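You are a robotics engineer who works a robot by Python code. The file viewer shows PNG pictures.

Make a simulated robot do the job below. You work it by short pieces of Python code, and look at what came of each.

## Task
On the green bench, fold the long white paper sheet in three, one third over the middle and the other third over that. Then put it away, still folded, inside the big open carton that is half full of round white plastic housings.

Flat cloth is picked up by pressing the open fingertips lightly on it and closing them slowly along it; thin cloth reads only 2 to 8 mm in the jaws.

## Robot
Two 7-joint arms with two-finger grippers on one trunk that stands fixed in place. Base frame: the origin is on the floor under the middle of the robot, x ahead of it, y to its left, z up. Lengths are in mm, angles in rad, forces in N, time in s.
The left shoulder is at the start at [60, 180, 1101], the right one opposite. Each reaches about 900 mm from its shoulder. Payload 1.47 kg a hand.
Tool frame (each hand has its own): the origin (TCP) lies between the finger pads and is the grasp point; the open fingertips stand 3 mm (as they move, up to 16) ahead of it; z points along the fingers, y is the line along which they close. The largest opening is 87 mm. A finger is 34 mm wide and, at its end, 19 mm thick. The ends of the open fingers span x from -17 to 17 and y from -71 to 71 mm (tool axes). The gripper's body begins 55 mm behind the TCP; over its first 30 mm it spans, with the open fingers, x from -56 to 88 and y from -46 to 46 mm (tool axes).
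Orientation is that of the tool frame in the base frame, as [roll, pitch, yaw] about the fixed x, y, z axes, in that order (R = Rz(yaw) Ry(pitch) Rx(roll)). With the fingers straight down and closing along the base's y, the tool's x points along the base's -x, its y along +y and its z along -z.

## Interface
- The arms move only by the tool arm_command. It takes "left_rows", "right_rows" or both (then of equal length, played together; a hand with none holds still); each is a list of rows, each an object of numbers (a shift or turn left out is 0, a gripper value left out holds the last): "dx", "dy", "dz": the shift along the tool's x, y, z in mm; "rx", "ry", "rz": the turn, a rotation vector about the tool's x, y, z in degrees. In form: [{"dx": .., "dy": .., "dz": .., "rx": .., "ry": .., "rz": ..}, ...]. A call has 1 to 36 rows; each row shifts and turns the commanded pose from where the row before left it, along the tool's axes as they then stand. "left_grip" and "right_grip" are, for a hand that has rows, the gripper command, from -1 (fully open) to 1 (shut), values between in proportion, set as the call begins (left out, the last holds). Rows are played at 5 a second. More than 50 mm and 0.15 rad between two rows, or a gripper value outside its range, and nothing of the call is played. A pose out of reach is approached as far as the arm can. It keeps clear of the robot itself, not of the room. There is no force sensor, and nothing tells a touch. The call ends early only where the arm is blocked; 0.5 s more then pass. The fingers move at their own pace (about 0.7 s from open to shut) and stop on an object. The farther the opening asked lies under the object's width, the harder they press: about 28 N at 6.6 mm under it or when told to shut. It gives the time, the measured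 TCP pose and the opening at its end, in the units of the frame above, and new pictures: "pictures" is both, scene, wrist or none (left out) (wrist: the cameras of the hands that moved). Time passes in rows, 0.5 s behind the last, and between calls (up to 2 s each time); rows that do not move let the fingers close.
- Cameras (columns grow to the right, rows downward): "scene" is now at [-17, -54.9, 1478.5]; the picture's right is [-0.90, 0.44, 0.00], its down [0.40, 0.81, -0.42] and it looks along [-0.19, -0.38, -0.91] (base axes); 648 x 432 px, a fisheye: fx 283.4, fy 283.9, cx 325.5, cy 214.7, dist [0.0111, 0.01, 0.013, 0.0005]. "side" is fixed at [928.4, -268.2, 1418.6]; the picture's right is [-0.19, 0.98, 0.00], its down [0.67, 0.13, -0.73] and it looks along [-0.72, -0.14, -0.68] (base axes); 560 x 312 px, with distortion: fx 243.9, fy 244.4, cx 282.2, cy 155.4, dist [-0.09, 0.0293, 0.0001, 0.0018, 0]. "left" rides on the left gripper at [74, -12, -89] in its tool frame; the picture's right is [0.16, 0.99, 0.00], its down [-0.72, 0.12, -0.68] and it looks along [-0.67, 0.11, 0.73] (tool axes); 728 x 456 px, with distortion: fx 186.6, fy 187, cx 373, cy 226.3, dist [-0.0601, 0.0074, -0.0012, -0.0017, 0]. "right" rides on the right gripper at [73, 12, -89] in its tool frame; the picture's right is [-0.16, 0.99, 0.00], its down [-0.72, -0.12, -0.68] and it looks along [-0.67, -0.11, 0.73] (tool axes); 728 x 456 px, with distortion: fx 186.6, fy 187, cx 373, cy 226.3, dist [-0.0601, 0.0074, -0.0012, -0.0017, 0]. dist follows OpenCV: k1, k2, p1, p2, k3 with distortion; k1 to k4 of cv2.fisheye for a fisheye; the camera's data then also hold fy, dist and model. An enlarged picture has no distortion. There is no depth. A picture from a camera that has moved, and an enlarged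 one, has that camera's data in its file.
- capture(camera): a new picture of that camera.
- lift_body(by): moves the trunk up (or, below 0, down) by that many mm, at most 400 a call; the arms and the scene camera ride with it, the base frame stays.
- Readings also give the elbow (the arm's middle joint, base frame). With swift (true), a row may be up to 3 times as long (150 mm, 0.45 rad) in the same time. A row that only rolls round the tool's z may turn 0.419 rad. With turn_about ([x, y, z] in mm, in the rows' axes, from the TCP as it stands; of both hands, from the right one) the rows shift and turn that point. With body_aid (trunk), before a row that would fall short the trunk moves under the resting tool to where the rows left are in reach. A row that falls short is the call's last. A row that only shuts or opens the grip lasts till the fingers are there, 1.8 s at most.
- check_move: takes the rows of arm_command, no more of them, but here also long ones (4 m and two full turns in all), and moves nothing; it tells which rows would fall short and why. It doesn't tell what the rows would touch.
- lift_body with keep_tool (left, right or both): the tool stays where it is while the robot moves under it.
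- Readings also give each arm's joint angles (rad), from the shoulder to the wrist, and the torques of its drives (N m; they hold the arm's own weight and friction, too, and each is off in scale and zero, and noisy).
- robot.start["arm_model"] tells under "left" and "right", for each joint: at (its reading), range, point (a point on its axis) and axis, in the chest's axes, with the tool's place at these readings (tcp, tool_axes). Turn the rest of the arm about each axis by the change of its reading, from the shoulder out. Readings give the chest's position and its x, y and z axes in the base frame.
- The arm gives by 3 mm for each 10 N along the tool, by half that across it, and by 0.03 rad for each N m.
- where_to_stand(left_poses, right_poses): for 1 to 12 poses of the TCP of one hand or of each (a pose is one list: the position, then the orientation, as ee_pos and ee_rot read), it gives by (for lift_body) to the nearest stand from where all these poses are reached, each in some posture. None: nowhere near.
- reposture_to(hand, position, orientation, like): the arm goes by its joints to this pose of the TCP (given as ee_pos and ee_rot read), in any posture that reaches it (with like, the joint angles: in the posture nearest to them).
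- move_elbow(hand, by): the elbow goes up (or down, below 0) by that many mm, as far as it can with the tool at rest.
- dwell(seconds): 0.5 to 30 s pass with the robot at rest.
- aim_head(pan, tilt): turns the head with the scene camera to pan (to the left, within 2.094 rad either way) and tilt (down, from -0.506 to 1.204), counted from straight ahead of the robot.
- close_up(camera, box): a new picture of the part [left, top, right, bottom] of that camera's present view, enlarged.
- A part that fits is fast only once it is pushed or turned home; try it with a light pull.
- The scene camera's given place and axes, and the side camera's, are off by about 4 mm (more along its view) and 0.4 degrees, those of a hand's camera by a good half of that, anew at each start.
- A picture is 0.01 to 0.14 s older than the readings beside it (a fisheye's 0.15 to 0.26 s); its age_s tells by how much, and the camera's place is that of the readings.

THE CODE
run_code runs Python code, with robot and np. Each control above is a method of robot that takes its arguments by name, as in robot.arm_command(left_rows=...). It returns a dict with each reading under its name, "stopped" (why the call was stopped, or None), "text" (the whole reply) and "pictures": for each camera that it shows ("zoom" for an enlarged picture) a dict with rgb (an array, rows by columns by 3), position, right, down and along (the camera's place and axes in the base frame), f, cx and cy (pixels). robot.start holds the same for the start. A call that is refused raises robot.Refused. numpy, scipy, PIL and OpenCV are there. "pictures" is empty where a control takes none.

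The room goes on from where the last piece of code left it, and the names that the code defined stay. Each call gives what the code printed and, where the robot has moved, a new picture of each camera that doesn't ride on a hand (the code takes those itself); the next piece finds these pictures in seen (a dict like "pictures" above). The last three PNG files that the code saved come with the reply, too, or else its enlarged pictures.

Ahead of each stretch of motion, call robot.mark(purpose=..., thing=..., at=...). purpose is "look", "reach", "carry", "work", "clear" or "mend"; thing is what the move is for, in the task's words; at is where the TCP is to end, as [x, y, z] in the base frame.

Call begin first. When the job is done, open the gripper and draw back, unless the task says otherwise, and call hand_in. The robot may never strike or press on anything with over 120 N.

Request:
begin()

```text
The code runs in /workdir/runs/start0.
t: 0.0
left_ee_pos: [521.6, -94.5, 932.7]
left_ee_rot: [-3.141, 0.001, -3.141]
left_grip_width: 86.8
left_joint angles: [-0.639, 0.937, -0.166, 1.621, -0.239, 0.784, 0.714]
left_joint torques: [-9.41, -19.88, 3.01, -8.63, -0.13, -0.25, -0.06]
left_elbow: [317.4, 71.5, 1338.3]
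right_ee_pos: [341.3, -354.3, 978.7]
right_ee_rot: [-3.141, 0.001, 3.141]
right_grip_width: 87.0
right_joint angles: [0.428, 0.089, -0.038, 2.353, -0.557, 0.611, -0.019]
right_joint torques: [-2.81, -10.54, 2.62, -5.29, -0.01, 0.02, 0.04]
right_elbow: [123.3, -332.1, 1428.4]
trunk travel left (down, up): [-100.0, 130.0]
chest position: [29.4, 0.4, 1100.8]
chest axes: [[1.0, -0.0004, 0.0], [0.0004, 1.0, 0.0], [0.0, 0.0, 1.0]]
head pan, tilt: [-2.026, 1.134]
at 0 s; pictures: scene, side
```

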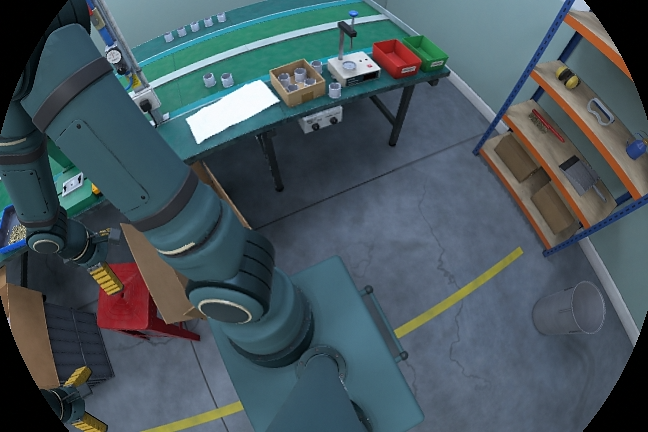

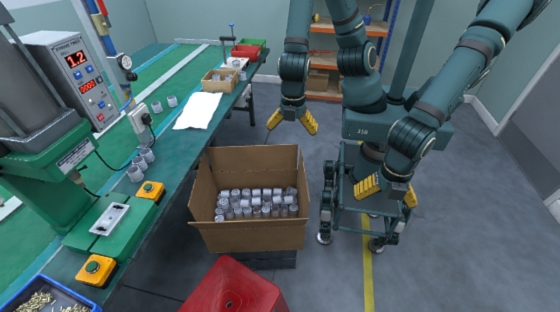

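```python
import json
s=robot.start
for k,v in s.items():
    if k=='pictures':
        for c,p in v.items():
            print(c,{kk:(vv if kk!='rgb' else vv.shape) for kk,vv in p.items()})
    else: print(k,v)
r=robot.close_up(camera='scene',box=[150,50,330,170])
r2=robot.close_up(camera='side',box=[150,60,270,150])
r3=robot.close_up(camera='side',box=[160,120,340,290])
print({kk:(vv if kk!='rgb' else vv.shape) for kk,vv in r['pictures']['zoom'].items()})
```

```text
stopped None
text t: 0.0
left_ee_pos: [521.6, -94.5, 932.7]
left_ee_rot: [-3.141, 0.001, -3.141]
left_grip_width: 86.8
left_joint angles: [-0.639, 0.937, -0.166, 1.621, -0.239, 0.784, 0.714]
left_joint torques: [-9.41, -19.88, 3.01, -8.63, -0.13, -0.25, -0.06]
left_elbow: [317.4, 71.5, 1338.3]
right_ee_pos: [341.3, -354.3, 978.7]
right_ee_rot: [-3.141, 0.001, 3.141]
right_grip_width: 87.0
right_joint angles: [0.428, 0.089, -0.038, 2.353, -0.557, 0.611, -0.019]
right_joint torques: [-2.81, -10.54, 2.62, -5.29, -0.01, 0.02, 0.04]
right_elbow: [123.3, -332.1, 1428.4]
trunk travel left (down, up): [-100.0, 130.0]
chest position: [29.4, 0.4, 1100.8]
chest axes: [[1.0, -0.0004, 0.0], [0.0004, 1.0, 0.0], [0.0, 0.0, 1.0]]
head pan, tilt: [-2.026, 1.134]
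t 0.0
left_ee_pos [521.6, -94.5, 932.7]
left_ee_rot [-3.141, 0.001, -3.141]
left_grip_width 86.8
left_joint angles [-0.639, 0.937, -0.166, 1.621, -0.239, 0.784, 0.714]
left_joint torques [-9.41, -19.88, 3.01, -8.63, -0.13, -0.25, -0.06]
left_elbow [317.4, 71.5, 1338.3]
right_ee_pos [341.3, -354.3, 978.7]
right_ee_rot [-3.141, 0.001, 3.141]
right_grip_width 87.0
right_joint angles [0.428, 0.089, -0.038, 2.353, -0.557, 0.611, -0.019]
right_joint torques [-2.81, -10.54, 2.62, -5.29, -0.01, 0.02, 0.04]
right_elbow [123.3, -332.1, 1428.4]
trunk travel left (down, up) [-100.0, 130.0]
chest position [29.4, 0.4, 1100.8]
chest axes [[1.0, -0.0004, 0.0], [0.0004, 1.0, 0.0], [0.0, 0.0, 1.0]]
head pan, tilt [-2.026, 1.134]
scene {'position': array([ -17. ,  -54.9, 1478.5]), 'right': array([-0.8975,  0.4409,  0.    ]), 'down': array([ 0.3998,  0.8137, -0.4219]), 'along': array([-0.186 , -0.3787, -0.9066]), 'f': 283.4, 'cx': 325.5, 'cy': 214.7, 'fy': 283.9, 'dist': array([0.0111, 0.01  , 0.013 , 0.0005]), 'model': 'fisheye', 'age_s': 0.169, 'rgb': (432, 648, 3)}
right {'position': array([ 268.2, -343.9, 1067.8]), 'right': array([ 0.1594,  0.9872, -0.0013]), 'down': array([ 0.7241, -0.116 ,  0.6799]), 'along': array([ 0.6711, -0.1092, -0.7333]), 'f': 186.6, 'cx': 373.0, 'cy': 226.3, 'fy': 187.0, 'dist': array([-0.0601,  0.0074, -0.0012, -0.0017,  0.    ]), 'model': 'radial', 'age_s': 0.034, 'rgb': (456, 728, 3)}
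left {'position': array([ 448.4, -106.7, 1021.3]), 'right': array([-1.575e-01,  9.875e-01,  3.000e-04]), 'down': array([0.7238, 0.1152, 0.6803]), 'along': array([ 0.6717,  0.1074, -0.733 ]), 'f': 186.6, 'cx': 373.0, 'cy': 226.3, 'fy': 187.0, 'dist': array([-0.0601,  0.0074, -0.0012, -0.0017,  0.    ]), 'model': 'radial', 'age_s': 0.032, 'rgb': (456, 728, 3)}
side {'position': array([ 928.4, -268.2, 1418.6]), 'right': array([-0.1895,  0.9819,  0.    ]), 'down': array([ 0.6667,  0.1287, -0.7342]), 'along': array([-0.7209, -0.1391, -0.679 ]), 'f': 243.9, 'cx': 282.2, 'cy': 155.4, 'fy': 244.4, 'dist': array([-0.09  ,  0.0293,  0.0001,  0.0018,  0.    ]), 'model': 'radial', 'age_s': 0.051, 'rgb': (312, 560, 3)}
arm_model {'left': {'at': [-0.63931, 0.93759, -0.16511, 1.62141, -0.23859, 0.78348, 0.71436], 'range': [[-2.25147, 2.25147], [-1.46608, 2.05949], [-2.56563, 2.56563], [0.03491, 2.56563], [-2.86234, 2.86234], [-2.00713, 2.00713], [-3.00197, 3.00197]], 'point': [[30.0, 122.9, -155.6], [30.0, 179.7, 0.0], [100.7, 152.5, 78.7], [286.8, 71.2, 237.1], [369.4, 11.3, 186.7], [491.2, -94.4, 24.8], [491.2, -94.4, -45.2]], 'axis': [[0.0, 0.3429, 0.9394], [0.5966, 0.7539, -0.2752], [-0.647, 0.2489, -0.7208], [0.5104, 0.8436, -0.1669], [-0.5331, 0.4626, 0.7084], [0.6554, 0.7553, 0.0], [-0.0001, 0.0001, 1.0]], 'slides': [False, False, False, False, False, False, False], 'tcp': [491.2, -94.4, -167.6], 'tool_axes': [[-1.0, 0.0005, -0.0001], [0.0005, 1.0, -0.0001], [0.0001, -0.0001, -1.0]]}, 'right': {'at': [0.42708, 0.08988, -0.03892, 2.35305, -0.55659, 0.61104, -0.0192], 'range': [[-2.25147, 2.25147], [-1.46608, 2.05949], [-2.56563, 2.56563], [0.03491, 2.56563], [-2.86234, 2.86234], [-2.00713, 2.00713], [-3.00197, 3.00197]], 'point': [[30.0, -122.9, -155.6], [30.0, -179.7, 0.0], [38.9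, -220.8, 100.8], [93.1, -331.4, 327.0], [180.5, -352.9, 257.2], [311.5, -355.5, 70.0], [311.5, -355.5, 0.0]], 'axis': [[0.0, 0.3429, -0.9394], [0.4143, 0.855, 0.3121], [0.0817, -0.3765, 0.9228], [0.4493, 0.8404, 0.3031], [0.5735, -0.0112, -0.8191], [0.0196, 0.9998, 0.0], [0.0, 0.0, -1.0]], 'slides': [False, False, False, False, False, False, False], 'tcp': [311.5, -355.5, -122.4], 'tool_axes': [[-1.0, 0.0004, 0.0], [0.0004, 1.0, 0.0], [0.0, 0.0, -1.0]]}}
{'position': array([ -17. ,  -54.9, 1478.5]), 'right': array([-0.8975,  0.4409,  0.    ]), 'down': array([ 0.3998,  0.8137, -0.4219]), 'along': array([-0.186 , -0.3787, -0.9066]), 'f': 787.9, 'cx': 633.7, 'cy': 683.4, 'age_s': 0.169, 'rgb': (648, 648, 3)}
at 0 s; pictures: 002_zoom.png, 003_zoom.png, 004_zoom.png
```

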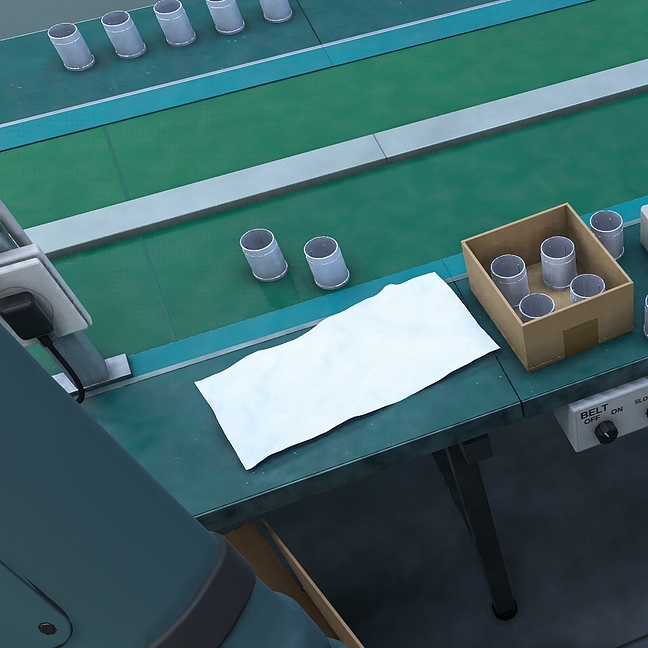

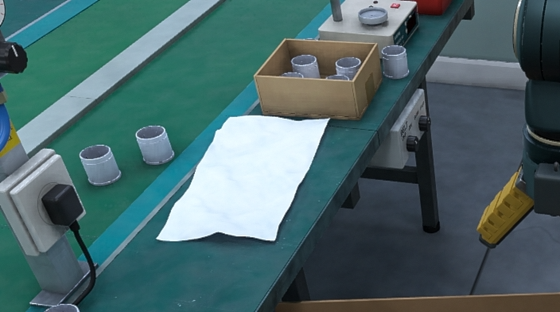

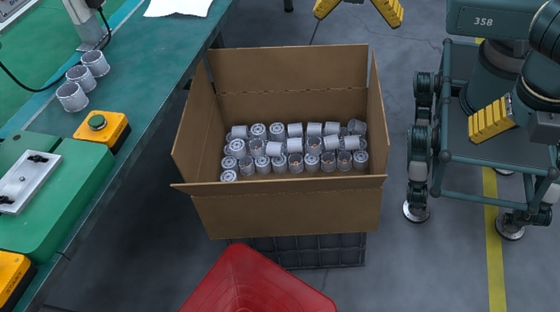

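```python
import cv2
from PIL import Image, ImageDraw
from scipy.spatial.transform import Rotation as Rot
def ray(p,u,v):
    if 'dist' in p and p.get('model') in('fisheye','radial'):
        K=np.array([[p['f'],0,p['cx']],[0,p.get('fy',p['f']),p['cy']],[0,0,1.]])
        pt=np.array([[[u,v]]],float)
        if p['model']=='fisheye': x,y=cv2.fisheye.undistortPoints(pt,K,np.array(p['dist'],float))[0,0]
        else: x,y=cv2.undistortPointsIter(pt,K,np.array(p['dist'],float),None,None,(3,100,1e-9))[0,0]
    else:
        x=(u-p['cx'])/p['f']; y=(v-p['cy'])/p.get('fy',p['f'])
    d=x*np.array(p['right'])+y*np.array(p['down'])+np.array(p['along'])
    return np.array(p['position'],float),d/np.linalg.norm(d)
def onz(p,u,v,z):
    o,d=ray(p,u,v); return o+d*(z-o[2])/d[2]
def tri(*obs):
    A=np.zeros((3,3));b=np.zeros(3);R=[]
    for p,u,v in obs:
        o,d=ray(p,u,v);M=np.eye(3)-np.outer(d,d);A+=M;b+=M@o;R.append((o,M))
    X=np.linalg.solve(A,b)
    return X.round(1),[round(float(np.linalg.norm(M@(X-o))),1) for o,M in R]
def proj(p,X):
    X=np.atleast_2d(np.array(X,float))-np.array(p['position'])
    c=np.stack([X@np.array(p['right']),X@np.array(p['down']),X@np.array(p['along'])],1)
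    K=np.array([[p['f'],0,p['cx']],[0,p.get('fy',p['f']),p['cy']],[0,0,1.]])
    if p.get('model')=='fisheye':
        return cv2.fisheye.projectPoints(c[:,None,:],np.zeros(3),np.zeros(3),K,np.array(p['dist'],float))[0][:,0]
    d=np.array(p['dist'],float) if p.get('model')=='radial' else np.zeros(5)
    return cv2.projectPoints(c,np.zeros(3),np.zeros(3),K,d)[0][:,0]
def save(p,name,scale=1):
    im=Image.fromarray(p['rgb'] if isinstance(p,dict) else p)
    if scale!=1: im=im.resize((int(im.width*scale),int(im.height*scale)),Image.LANCZOS)
    im.save(name)
A=r['pictures']['zoom'];B=r2['pictures']['zoom'];C=r3['pictures']['zoom']
for n,a,b in [('near front(+x,+y)',(247,469),(275,241)),('near back',(195,382),(157,239)),('far front',(499,348),(329,119)),('far back',(435,273),(229,117)),
   ('smallbox corner',(526,325),(377,44)),('smallbox corner2',(462,241),(255,76)),('cupbase',(264,253),(99,166))]:
    print(n,tri((A,*a),(B,*b)))
print({kk:(vv if kk!='rgb' else vv.shape) for kk,vv in B.items()})
save(robot.start['pictures']['left'],'l.png');save(robot.start['pictures']['right'],'r.png')
```

```text
near front(+x,+y) (array([ 115. , -783.5,  761.4]), [7.6, 7.6])
near back (array([ 137.8, -946.2,  758.9]), [7.5, 7.5])
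far front (array([-214. , -831.5,  764.9]), [6.2, 6.2])
far back (array([-190.3, -997.7,  763.4]), [5.1, 5.1])
smallbox corner (array([-220.1, -726.4,  890.4]), [3.8, 3.8])
smallbox corner2 (array([-224.4, -952.8,  825.2]), [6.5, 6.5])
cupbase (array([ 1.0000e+00, -1.1144e+03,  7.7340e+02]), [8.1, 8.1])
{'position': array([ 928.4, -268.2, 1418.6]), 'right': array([-0.1895,  0.9819,  0.    ]), 'down': array([ 0.6667,  0.1287, -0.7342]), 'along': array([-0.7209, -0.1391, -0.679 ]), 'f': 811.9, 'cx': 529.5, 'cy': 329.7, 'age_s': 0.051, 'rgb': (312, 560, 3)}
at 0 s; pictures: l.png, r.png
```

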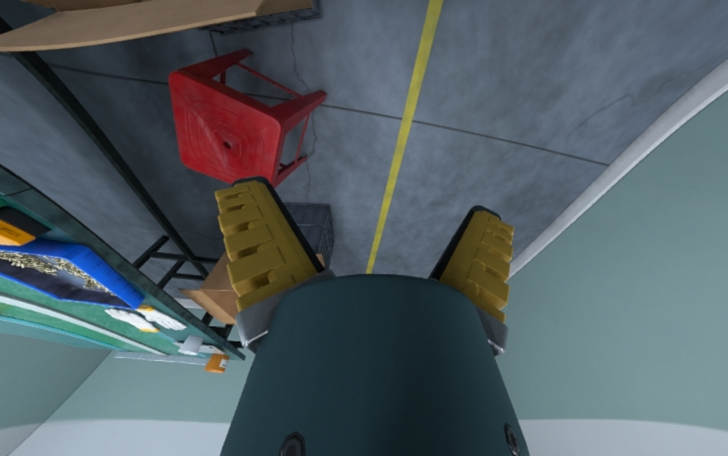

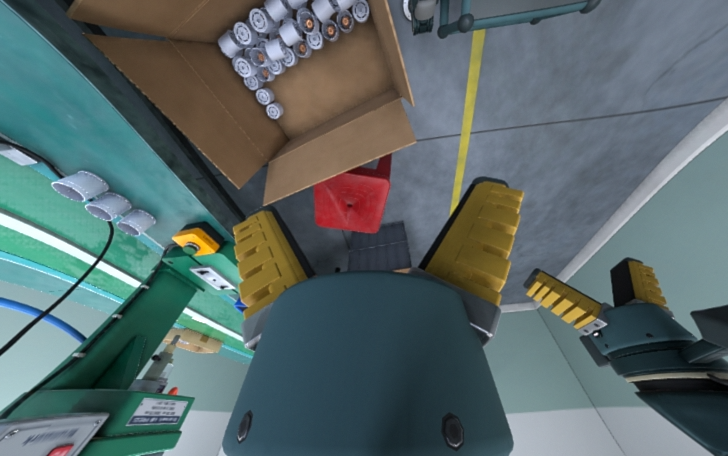

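```python
z1=robot.close_up(camera='scene',box=[178,60,288,160])['pictures']['zoom']
z2=robot.close_up(camera='side',box=[160,80,250,135])['pictures']['zoom']
save(z1,'a.png',1.5);save(z2,'b.png',2)
z3=robot.close_up(camera='right',box=[60,0,440,230])['pictures']['zoom']
save(z3,'c.png',1.5)
for uv in [(200,528),(400,450),(520,403),(640,365)]: print('front edge',onz(A,*uv,758).round())
for uv in [(130,382),(300,328),(460,277)]: print('rail',onz(A,*uv,758).round())
print(z1['f'],z2['f'])
```

```text
front edge [ 184. -739.  758.]
front edge [ -52. -747.  758.]
front edge [-206. -752.  758.]
front edge [-364. -744.  758.]
rail [ 210. -995.  758.]
rail [  -3. -993.  758.]
rail [-220. -991.  758.]
1289.2 1328.5
at 0 s; pictures: a.png, b.png, c.png
```

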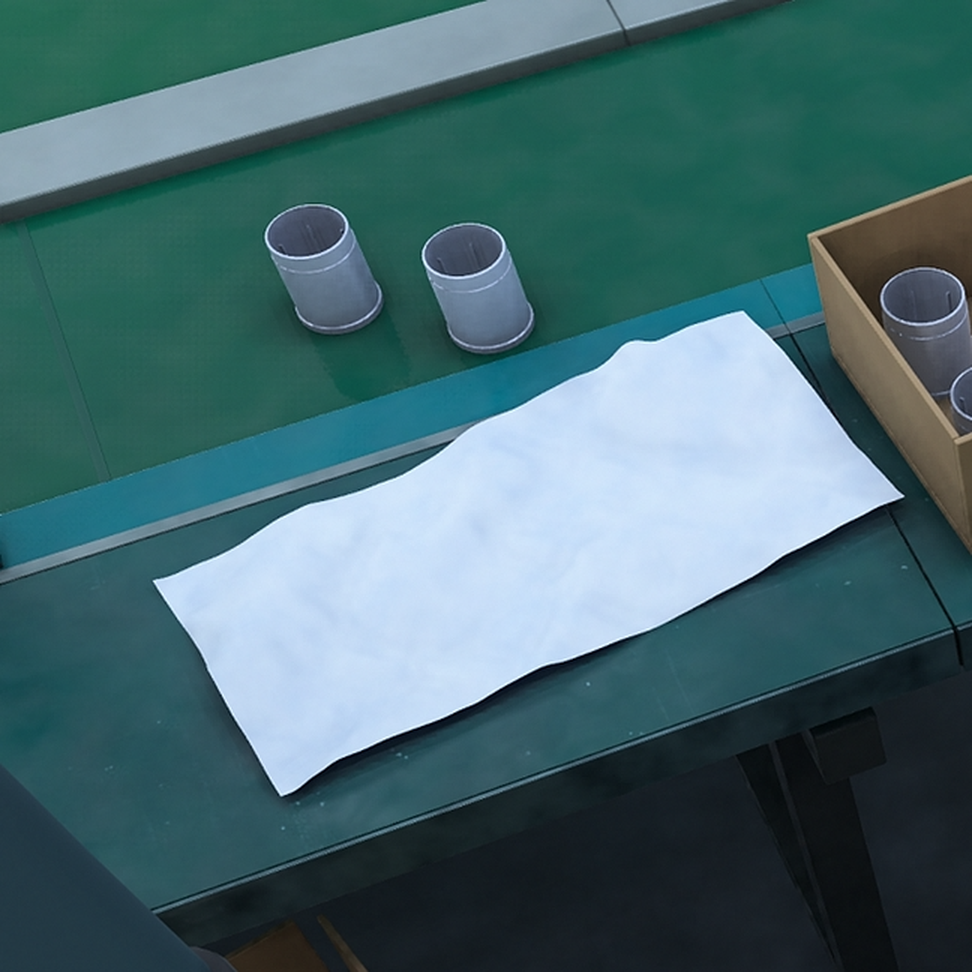

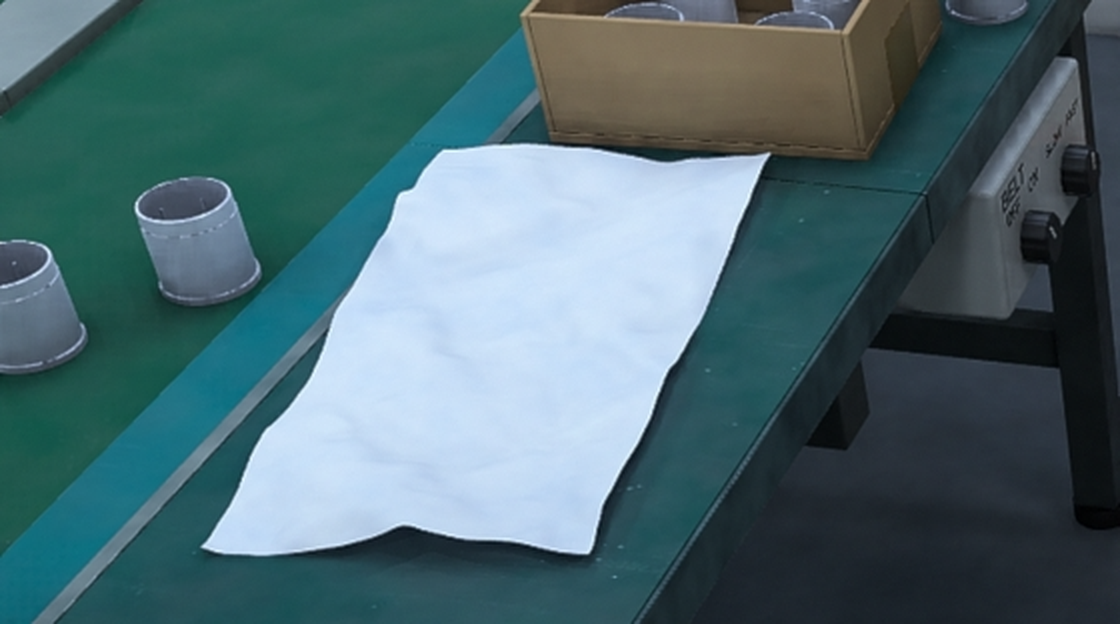

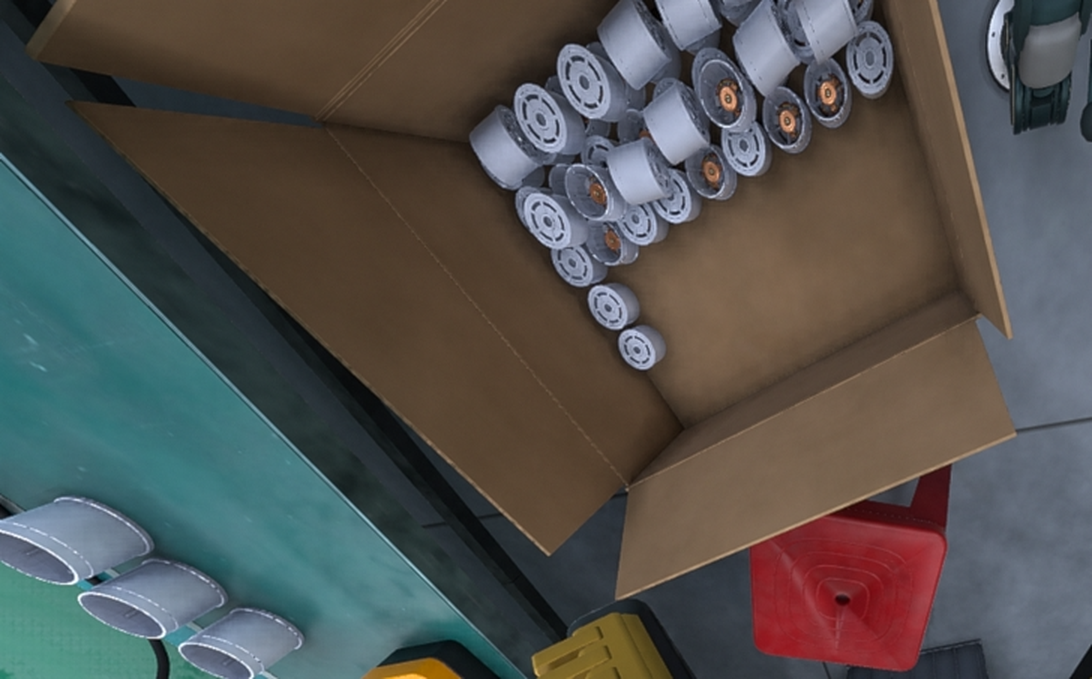

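```python
def s3(u,v): return (z3,u/1.5,v/1.5)
def s1(u,v): return (z1,u/1.5,v/1.5)
def s2(u,v): return (z2,u/2,v/2)
z4=robot.close_up(camera='side',box=[180,135,320,260])['pictures']['zoom']
save(z4,'a.png',2)
print('seam edge',tri(s1(953,629),s2(922,194)))
print('NF',tri(s1(281,796),s2(591,553)))
print('NB',tri(s1(153,580),s2(202,547)))
print('FF',tri(s1(904,497),s2(770,153)))
print('FB',tri(s1(744,311),s2(442,150)))
print('box top back',tri(s1(809,235),s2(521,14)))
print('box bot back',tri(s1(832,357),s2(551,141)))
print('box top front',tri(s1(956,441),s2(846,32)))
print('mid bump',tri(s1(207,664),s2(405,526)))
print(z4['rgb'].shape)
```

```text
seam edge (array([-205.9, -747.8,  756.1]), [5.7, 5.7])
NF (array([ 115.7, -782.3,  762.8]), [7.0, 7.0])
NB (array([ 138.5, -946.4,  759.9]), [7.1, 7.1])
FF (array([-215.1, -830.2,  765.9]), [5.9, 5.9])
FB (array([-190.5, -997.2,  763.9]), [5.9, 5.9])
box top back (array([-223.9, -954.3,  825.1]), [5.6, 5.6])
box bot back (array([-222.2, -953.9,  756.2]), [5.4, 5.4])
box top front (array([-233.8, -787. ,  826.1]), [5.8, 5.8])
mid bump (array([ 124.6, -859.5,  774.8]), [9.5, 9.5])
(312, 560, 3)
at 0 s; pictures: a.png
```

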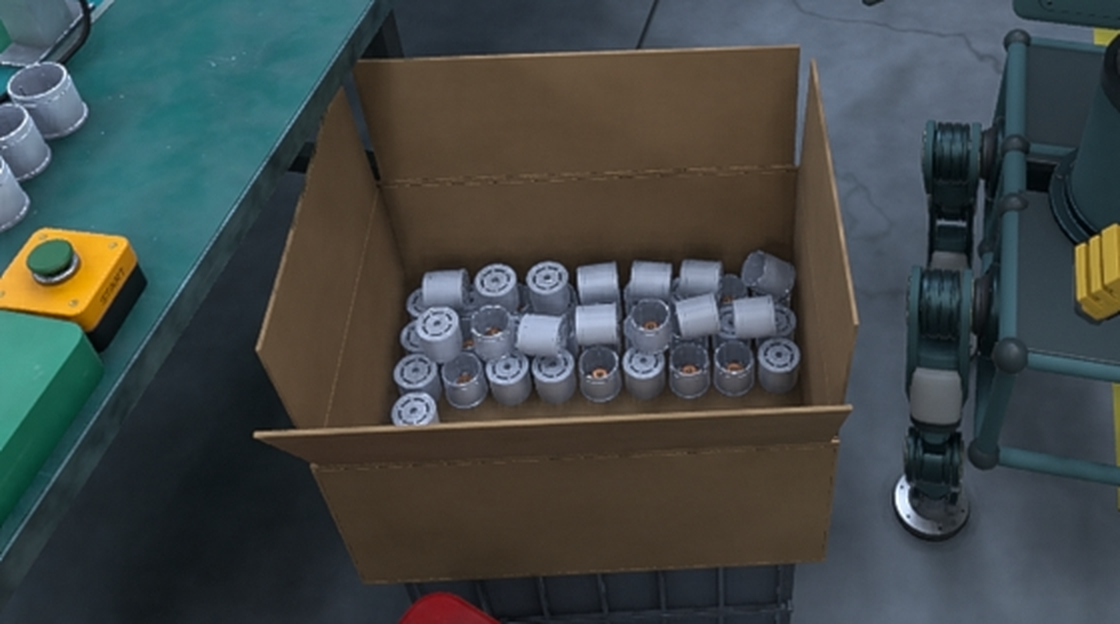

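```python
def s4(u,v): return (z4,u/2,v/2)
print('rim +x,-y',tri(s3(626,488),s4(311,465)))
print('rim +x,+y',tri(s3(976,316),s4(838,440)))
print('rim -x,-y',tri(s3(323,123),s4(379,184)))
print('flap+x -y tip',tri(s3(617,597),s4(255,434)))
print('flap+x +y tip',tri(s3(1015,433),s4(851,407)))
print('flap-y +x tip',tri(s3(548,554),s4(258,348)))
print('flap+y +x tip',tri(s3(1010,337),s4(857,325)))
print('flap-x -y tip',tri(s3(32,55),s4(355,61)))
print('housing',tri(s3(609,305),s4(413,409)))
print('housing',tri(s3(868,60),s4(779,355)))
print('housing top',tri(s3(539,118),s4(495,279)))
# arm model
AM=robot.start['arm_model']['right']
q0=np.array(AM['at']);PT=np.array(AM['point']);AX=np.array(AM['axis']);AX/=np.linalg.norm(AX,axis=1)[:,None];RNG=np.array(AM['range'])
def fk(q,chest=np.array([29.4,0.4,1100.8])):
    R=np.eye(3);t=np.zeros(3);pts=[]
    for i in range(7):
        pts.append(R@PT[i]+t+chest)
        Ri=Rot.from_rotvec(AX[i]*(q[i]-q0[i])).as_matrix()
        t=R@(PT[i]-Ri@PT[i])+t;R=R@Ri
    return R@np.array(AM['tcp'])+t+chest,R@np.array(AM['tool_axes']).T,np.array(pts)
print(fk(q0))
for e in (0.035,0.2,0.4,0.6):
    q=q0.copy();q[3]=e;p=fk(q)[2];print(e,np.linalg.norm(p[5]-p[1]))
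```

```text
rim +x,-y (array([ 464.8, -724.9,  486.6]), [2.0, 2.0])
rim +x,+y (array([ 355.6, -279.8,  487.2]), [4.4, 4.4])
rim -x,-y (array([ 142.8, -796.9,  492.2]), [1.8, 1.8])
flap+x -y tip (array([ 525.3, -701.5,  640.2]), [1.4, 1.4])
flap+x +y tip (array([ 420.2, -269.9,  641.1]), [2.0, 2.0])
flap-y +x tip (array([ 459.6, -730.1,  650.7]), [2.2, 2.2])
flap+y +x tip (array([ 348.5, -274. ,  647.1]), [2.4, 2.4])
flap-x -y tip (array([ 135.7, -789.4,  663.4]), [3.0, 3.0])
housing (array([ 296. , -730.2,  312.3]), [0.7, 0.7])
housing (array([ 153.1, -357.7,  311.5]), [3.4, 3.4])
housing top (array([ 145.3, -685.2,  361.1]), [3.1, 3.1])
(array([ 340.9, -355.1,  978.4]), array([[-1.e+00,  4.e-04,  0.e+00],
       [ 4.e-04,  1.e+00,  0.e+00],
       [ 0.e+00,  0.e+00, -1.e+00]]), array([[  59.4, -122.5,  945.2],
       [  59.4, -179.3, 1100.8],
       [  68.3, -220.4, 1201.6],
       [ 122.5, -331. , 1427.8],
       [ 209.9, -352.5, 1358. ],
       [ 340.9, -355.1, 1170.8],
       [ 340.9, -355.1, 1100.8]]))
0.035 701.2699608096675
0.2 704.0634109656892
0.4 701.0392044690077
0.6 691.0216103339023
at 0 s; pictures: none, as the robot has not moved
```

```python
g1=robot.close_up(camera='side',box=[255,85,330,145])['pictures']['zoom'];save(g1,'a.png',2)
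g2=robot.close_up(camera='right',box=[510,240,700,370])['pictures']['zoom'];save(g2,'b.png',1.5)
g3=robot.close_up(camera='right',box=[210,150,550,370])['pictures']['zoom'];save(g3,'c.png',1.5)
```

```text
at 0 s; pictures: a.png, b.png, c.png
```

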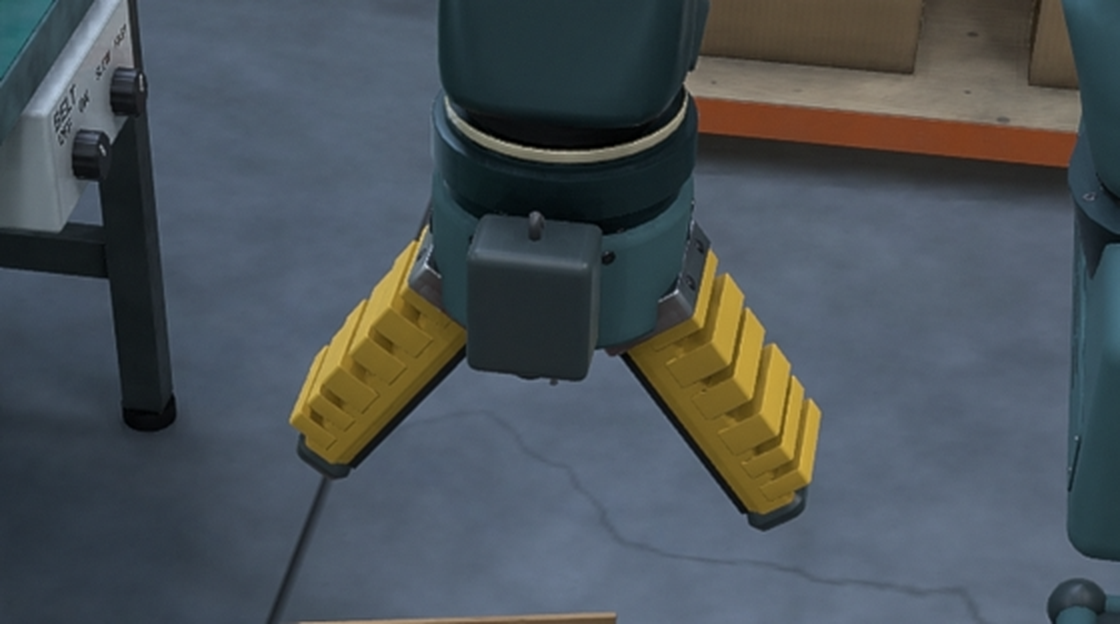

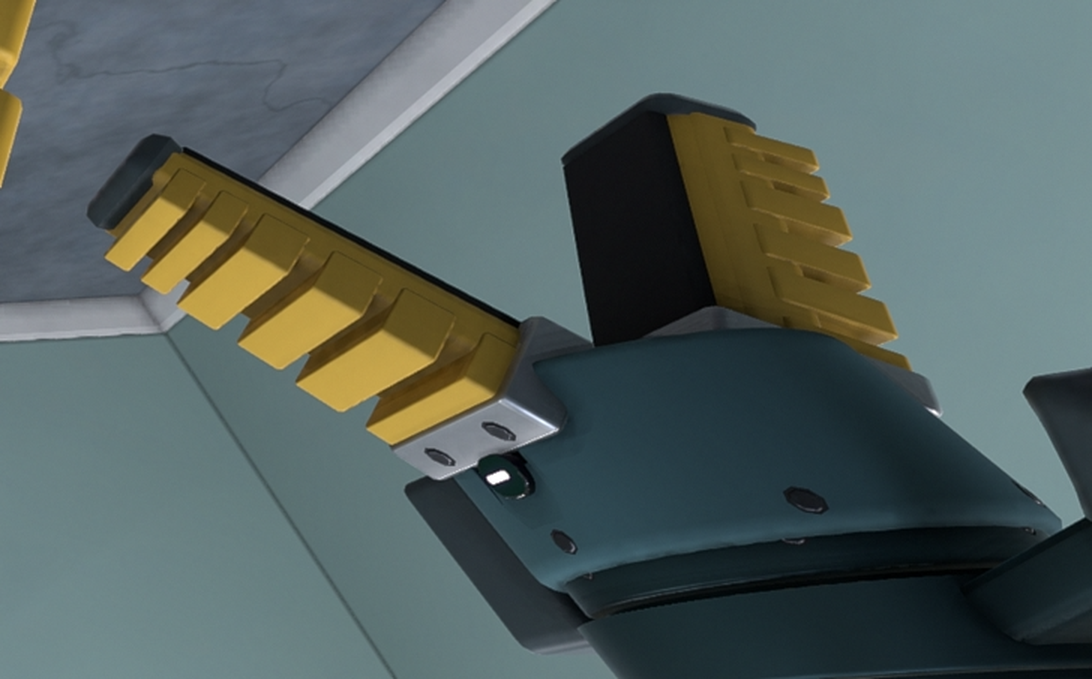

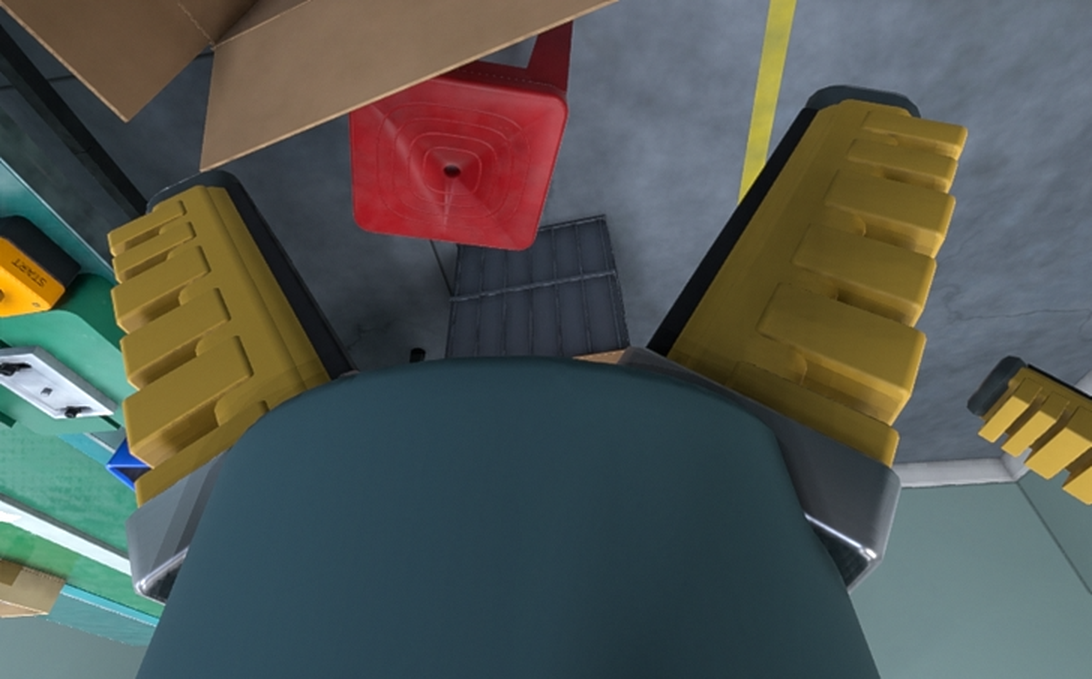

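```python
z5=robot.close_up(camera='side',box=[100,60,230,200])['pictures']['zoom'];save(z5,'a.png',2.5)
z6=robot.close_up(camera='scene',box=[90,40,220,170])['pictures']['zoom'];save(z6,'b.png',1.5)
def toolR(yaw_deg,tilt_deg=0,lean_deg=0):
    # yaw: direction angle of sheet axis u (towards +x end). tool y = +u, tool x = towards robot, z down
    a=np.radians(yaw_deg);u=np.array([np.cos(a),np.sin(a),0]);v=np.array([-np.sin(a),np.cos(a),0])
    R=np.stack([v,u,np.array([0,0,-1.])],1)
    R=Rot.from_rotvec(-u*np.radians(tilt_deg)).as_matrix()@R   # fingers point away from robot
    R=Rot.from_rotvec(-v*np.radians(lean_deg)).as_matrix()@R   # + : fingers point towards +u
    return R
def pose(p,R): return list(map(float,p))+list(map(float,Rot.from_matrix(R).as_euler('xyz')))
print(toolR(8.3,20,0).round(2),toolR(8.3,0,20).round(2),np.linalg.det(toolR(8.3,20,0)))
for nm,p,t,l in [('near',(100,-868,775),0,0),('near',(100,-868,775),10,0),('near',(100,-868,775),15,0),('near',(100,-868,775),20,0),('far',(-100,-897,775),20,0),('far',(-100,-897,775),25,0),('far',(-100,-897,775),30,0),('land',(10,-880,790),20,30)]:
    print(nm,t,l,robot.where_to_stand(right_poses=[pose(p,toolR(8.3,t,l))])['text'])
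```

```text
[[-0.14  0.99  0.05]
 [ 0.93  0.14 -0.34]
 [-0.34  0.   -0.94]] [[-0.14  0.93  0.34]
 [ 0.99  0.14  0.05]
 [ 0.    0.34 -0.94]] 1.0
near 0 0 by: None
near 10 0 by: -100.0
near 15 0 by: -100.0
near 20 0 by: -100.0
far 20 0 by: None
far 25 0 by: -100.0
far 30 0 by: -100.0
land 20 30 by: -100.0
at 0 s; pictures: scene, side, a.png, b.png
```

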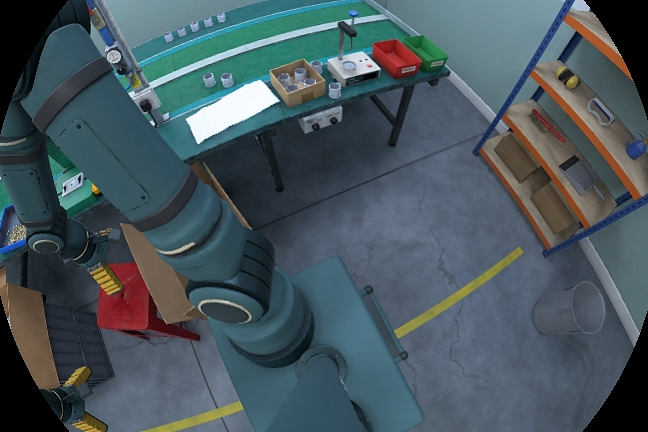

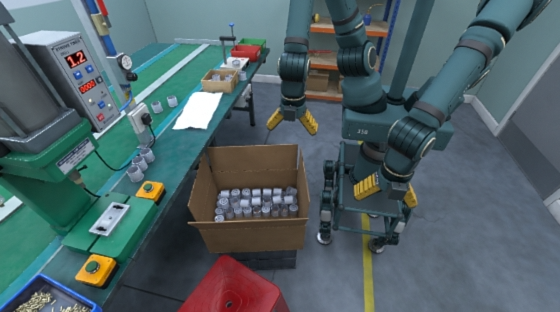

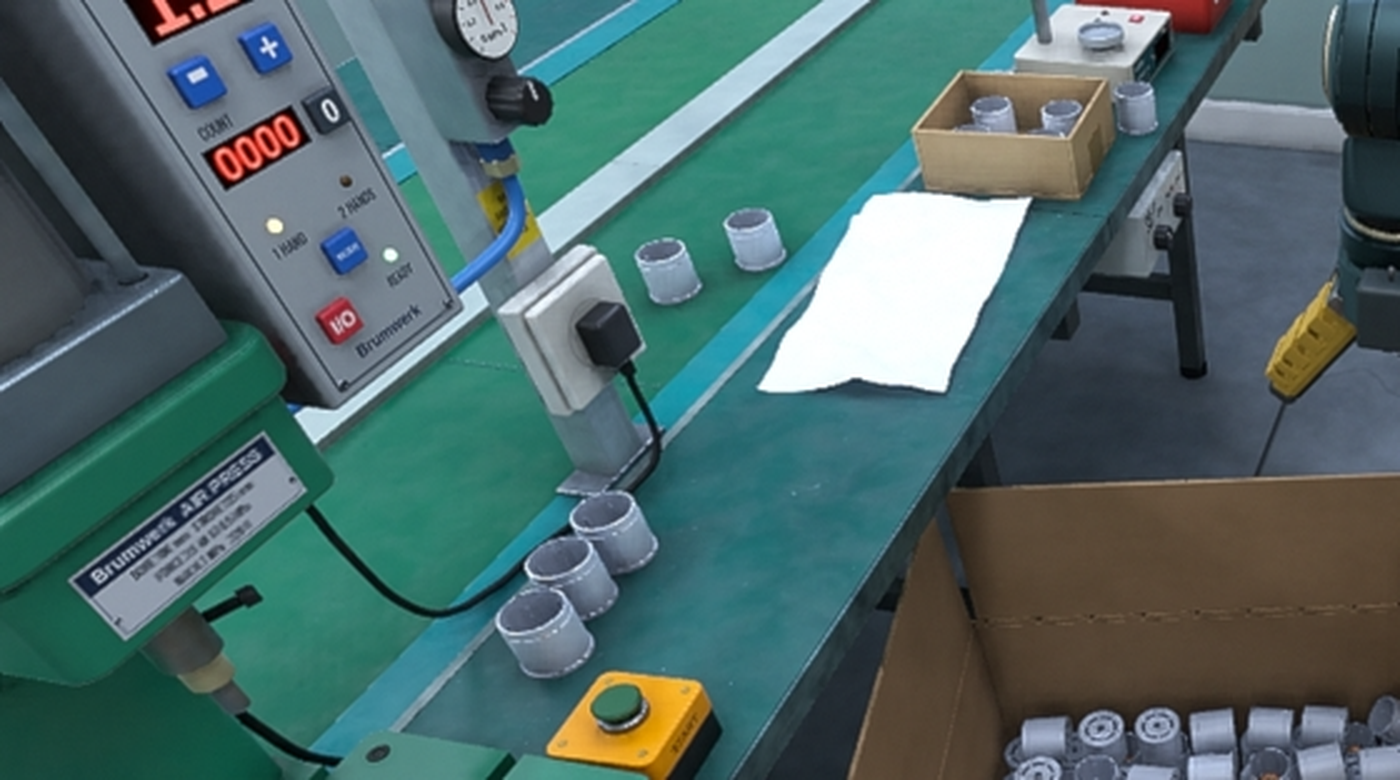

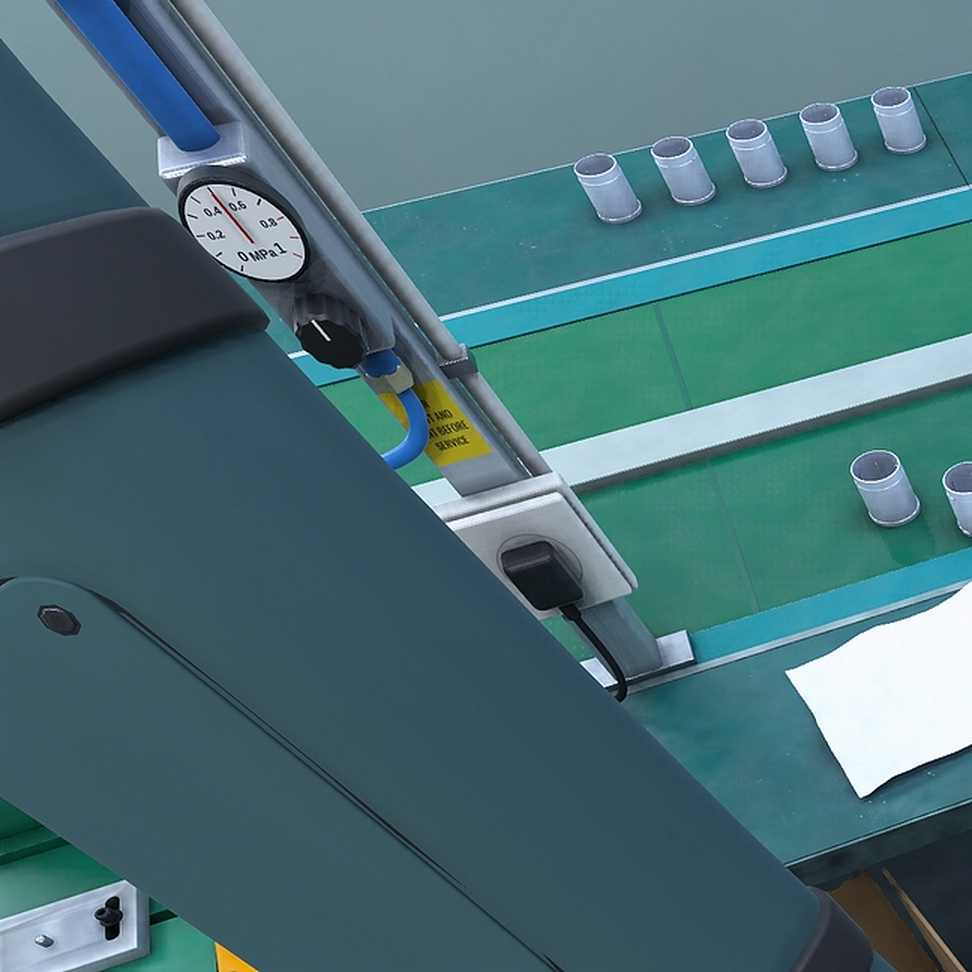

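```python
print('plug',tri((z5,624/2.5,366/2.5),(z6,570/1.5,608/1.5)))
print('knob',tri((z5,537/2.5,101/2.5),(z6,330/1.5,340/1.5)))
print('socket corner',tri((z5,644/2.5,345/2.5),(z6,637/1.5,588/1.5)))
print('housing near',onz(z5,622/2.5,555/2.5,757).round(), 'cable',onz(z5,645/2.5,480/2.5,760).round())
from scipy.optimize import least_squares
def ik(p,R,q,chest):
    def f(x):
        a,b,_=fk(x,chest);return np.r_[a-p,300*Rot.from_matrix(b@R.T).as_rotvec(),1.0*(x-q)]
    s=least_squares(f,np.clip(q,RNG[:,0]+.03,RNG[:,1]-.03),bounds=(RNG[:,0]+.02,RNG[:,1]-.02));return s.x,np.linalg.norm(s.fun[:6])
ch=np.array([29.4,0.4,1000.8])
q=q0.copy()
for p,yw,t,l in [((341,-354,900),90,0,0),((290,-520,900),60,7,0),((200,-680,900),30,15,0),((100,-800,880),8,22,0),((100,-868,775),8,22,0),((180,-855,790),8,22,0),((100,-868,860),8,22,10),((10,-880,790),8,25,30),((-100,-897,775),8,27,0)]:
    q,e=ik(np.array(p,float),toolR(yw,t,l),q,ch);print(p,q.round(2),round(e,1),fk(q,ch)[2][3].round())
print(toolR(90).round(2))
```

```text
plug (array([ 247.9, -959.9,  857. ]), [6.7, 6.7])
knob (array([ 247.4, -932.4, 1067.1]), [6.5, 6.5])
socket corner (array([ 203.3, -977.7,  844. ]), [7.2, 7.2])
housing near [ 353. -929.  757.] cable [ 275. -959.  760.]
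(341, -354, 900) [ 0.42  0.04 -0.02  2.34 -0.52  0.68 -0.05] 0.0 [ 106. -324. 1334.]
(290, -520, 900) [ 0.68  0.04 -0.25  2.15 -0.27  0.57 -0.22] 0.0 [  94. -341. 1327.]
(200, -680, 900) [ 1.    0.18 -0.33  1.86  0.08  0.52 -0.34] 0.0 [ 103. -385. 1300.]
(100, -800, 880) [ 1.27  0.39 -0.33  1.55  0.3   0.5  -0.31] 0.0 [ 100. -448. 1246.]
(100, -868, 775) [ 1.38  0.73 -0.25  1.2   0.37  0.51 -0.34] 0.0 [ 102. -515. 1140.]
(180, -855, 790) [ 1.17  0.72 -0.36  1.23  0.31  0.51 -0.16] 0.0 [ 150. -500. 1152.]
(100, -868, 860) [ 1.46  0.6  -0.19  1.19  0.52  0.7  -0.44] 0.0 [  78. -497. 1182.]
(10, -880, 790) [ 1.85  0.85  0.09  0.99  0.86  0.88 -0.78] 0.0 [ -19. -522. 1102.]
(-100, -897, 775) [ 1.77  0.86 -0.15  0.95  0.65  0.63 -0.81] 0.0 [  -7. -526. 1096.]
[[-1.  0.  0.]
 [ 0.  1.  0.]
 [ 0.  0. -1.]]
at 0 s; pictures: none, as the robot has not moved
```

```python
from scipy.spatial.transform import Slerp
from scipy.interpolate import CubicSpline, PchipInterpolator
def meas(r): return np.array(r['right_ee_pos'],float),Rot.from_euler('xyz',r['right_ee_rot']).as_matrix()
def path(wps,start=None,step=40,astep=0.13,n=None,ease=True):
    st=start or CMD
    P=np.array([st[0]]+[np.array(w[0],float) for w in wps]);Rs=Rot.from_matrix([st[1]]+[w[1] for w in wps])
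    seg=np.maximum(np.linalg.norm(np.diff(P,axis=0),axis=1)/step,(Rs[:-1].inv()*Rs[1:]).magnitude()/astep)+1e-6
    T=np.r_[0,np.cumsum(seg)]
    sp=PchipInterpolator(T,P) if len(P)>2 else (lambda t:P[0]+np.outer(t/T[-1],P[1]-P[0]))
    sl=Slerp(T,Rs)
    N=n or int(np.ceil(T[-1]))+(1 if ease and T[-1]>2 else 0)
    w=np.ones(N)
    if ease and N>3: w[0]=w[-1]=0.5
    t=np.clip(np.cumsum(w)/w.sum()*T[-1],0,T[-1])
    return list(zip(sp(t),sl(t).as_matrix()))
def rows_of(poses,start=None):
    p,R=start or CMD;rows=[]
    for p2,R2 in poses:
        d=R.T@(p2-p);rv=np.degrees(Rot.from_matrix(R.T@R2).as_rotvec())
        rows.append(dict(zip(['dx','dy','dz','rx','ry','rz'],map(float,np.r_[d,rv]))));p,R=p2,R2
    return rows
LOG=[]
def play(poses,grip=None,pictures='wrist',quiet=False):
    global CMD,last
    kw=dict(right_rows=rows_of(poses),pictures=pictures)
    if grip is not None: kw['right_grip']=float(grip)
    r=robot.arm_command(**kw);last=r
    CMD=(np.array(poses[-1][0],float),poses[-1][1])
    p,R=meas(r);LOG.append((CMD,r))
    if not quiet or r['stopped']:
        print('t',r['t'],'pos',p,'err',(p-CMD[0]).round(1),'roterr',np.degrees(Rot.from_matrix(R@CMD[1].T).as_rotvec()).round(2),'w',r['right_grip_width'],'stop',r['stopped'])
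        print('   q',r['right_joint angles'],'tau',r['right_joint torques'])
    if r['stopped']: print(r['text'])
    return r
def G(w): return 1-2*w/87
robot.mark(purpose='reach',thing='near end of the white paper sheet',at=[100,-865,775])
r=robot.lift_body(by=-100);print(r['text'])
CMD=meas(r)
ps=path([((270,-560,895),toolR(55,8)),((130,-770,895),toolR(14,16))])
c=robot.check_move(right_rows=rows_of(ps));print(len(ps),c['text'])
```

```text
t: 1.8
left_ee_pos: [520.5, -95.1, 833.3]
left_ee_rot: [-3.141, 0.001, 3.14]
left_grip_width: 86.8
left_joint angles: [-0.639, 0.942, -0.166, 1.623, -0.239, 0.778, 0.716]
left_joint torques: [-8.88, -19.81, 2.96, -8.61, -0.17, -0.31, -0.06]
left_elbow: [320.3, 70.0, 1236.8]
right_ee_pos: [342.6, -355.2, 879.2]
right_ee_rot: [-3.141, 0.001, 3.141]
right_grip_width: 87.0
right_joint angles: [0.426, 0.096, -0.042, 2.354, -0.562, 0.604, -0.014]
right_joint torques: [-2.14, -10.42, 2.28, -4.79, -0.13, -0.06, 0.07]
right_elbow: [123.4, -333.1, 1329.2]
trunk travel left (down, up): [0.0, 230.0]
chest position: [29.7, -0.2, 1002.9]
chest axes: [[1.0, 0.0, -0.0001], [0.0, 1.0, 0.0001], [0.0001, -0.0001, 1.0]]
head pan, tilt: [-2.026, 1.134]
13 every row is in reach
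at 2 s; pictures: scene, side
```

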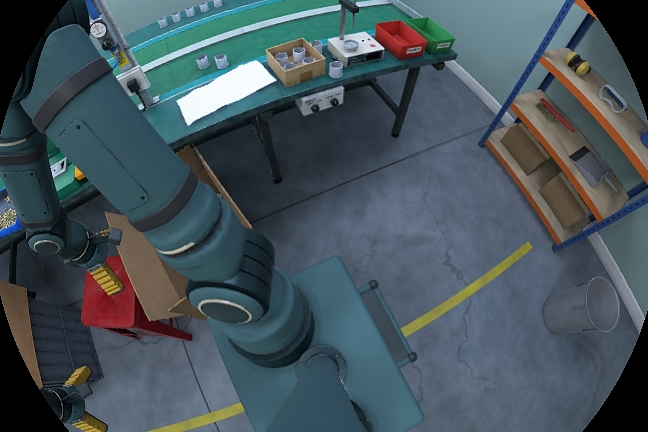

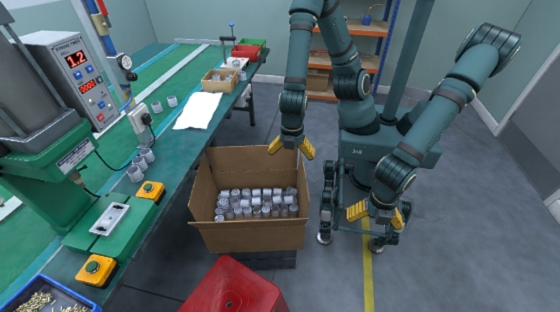

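```python
S0=robot.close_up(camera='scene',box=[165,40,285,150])['pictures']['zoom']
ps=path([((270,-560,885),toolR(55,6)),((125,-790,870),toolR(12,12))])
r=play(ps,grip=G(52))
H1=r['pictures']['right'];save(H1,'a.png',1.7)
H1z=robot.close_up(camera='right',box=[130,60,560,330])['pictures']['zoom'];save(H1z,'b.png',1.7)
```

```text
t 5.0 pos [ 124.9 -791.2  868.9] err [-0.1 -1.2 -1.1] roterr [0.2  0.02 0.34] w 53.2 stop None
   q [1.18, 0.473, -0.408, 1.426, 0.281, 0.735, -0.307] tau [-0.92, -21.31, -1.33, -7.52, -0.04, -0.33, -0.01]
at 5 s; pictures: scene, side, a.png, b.png
```

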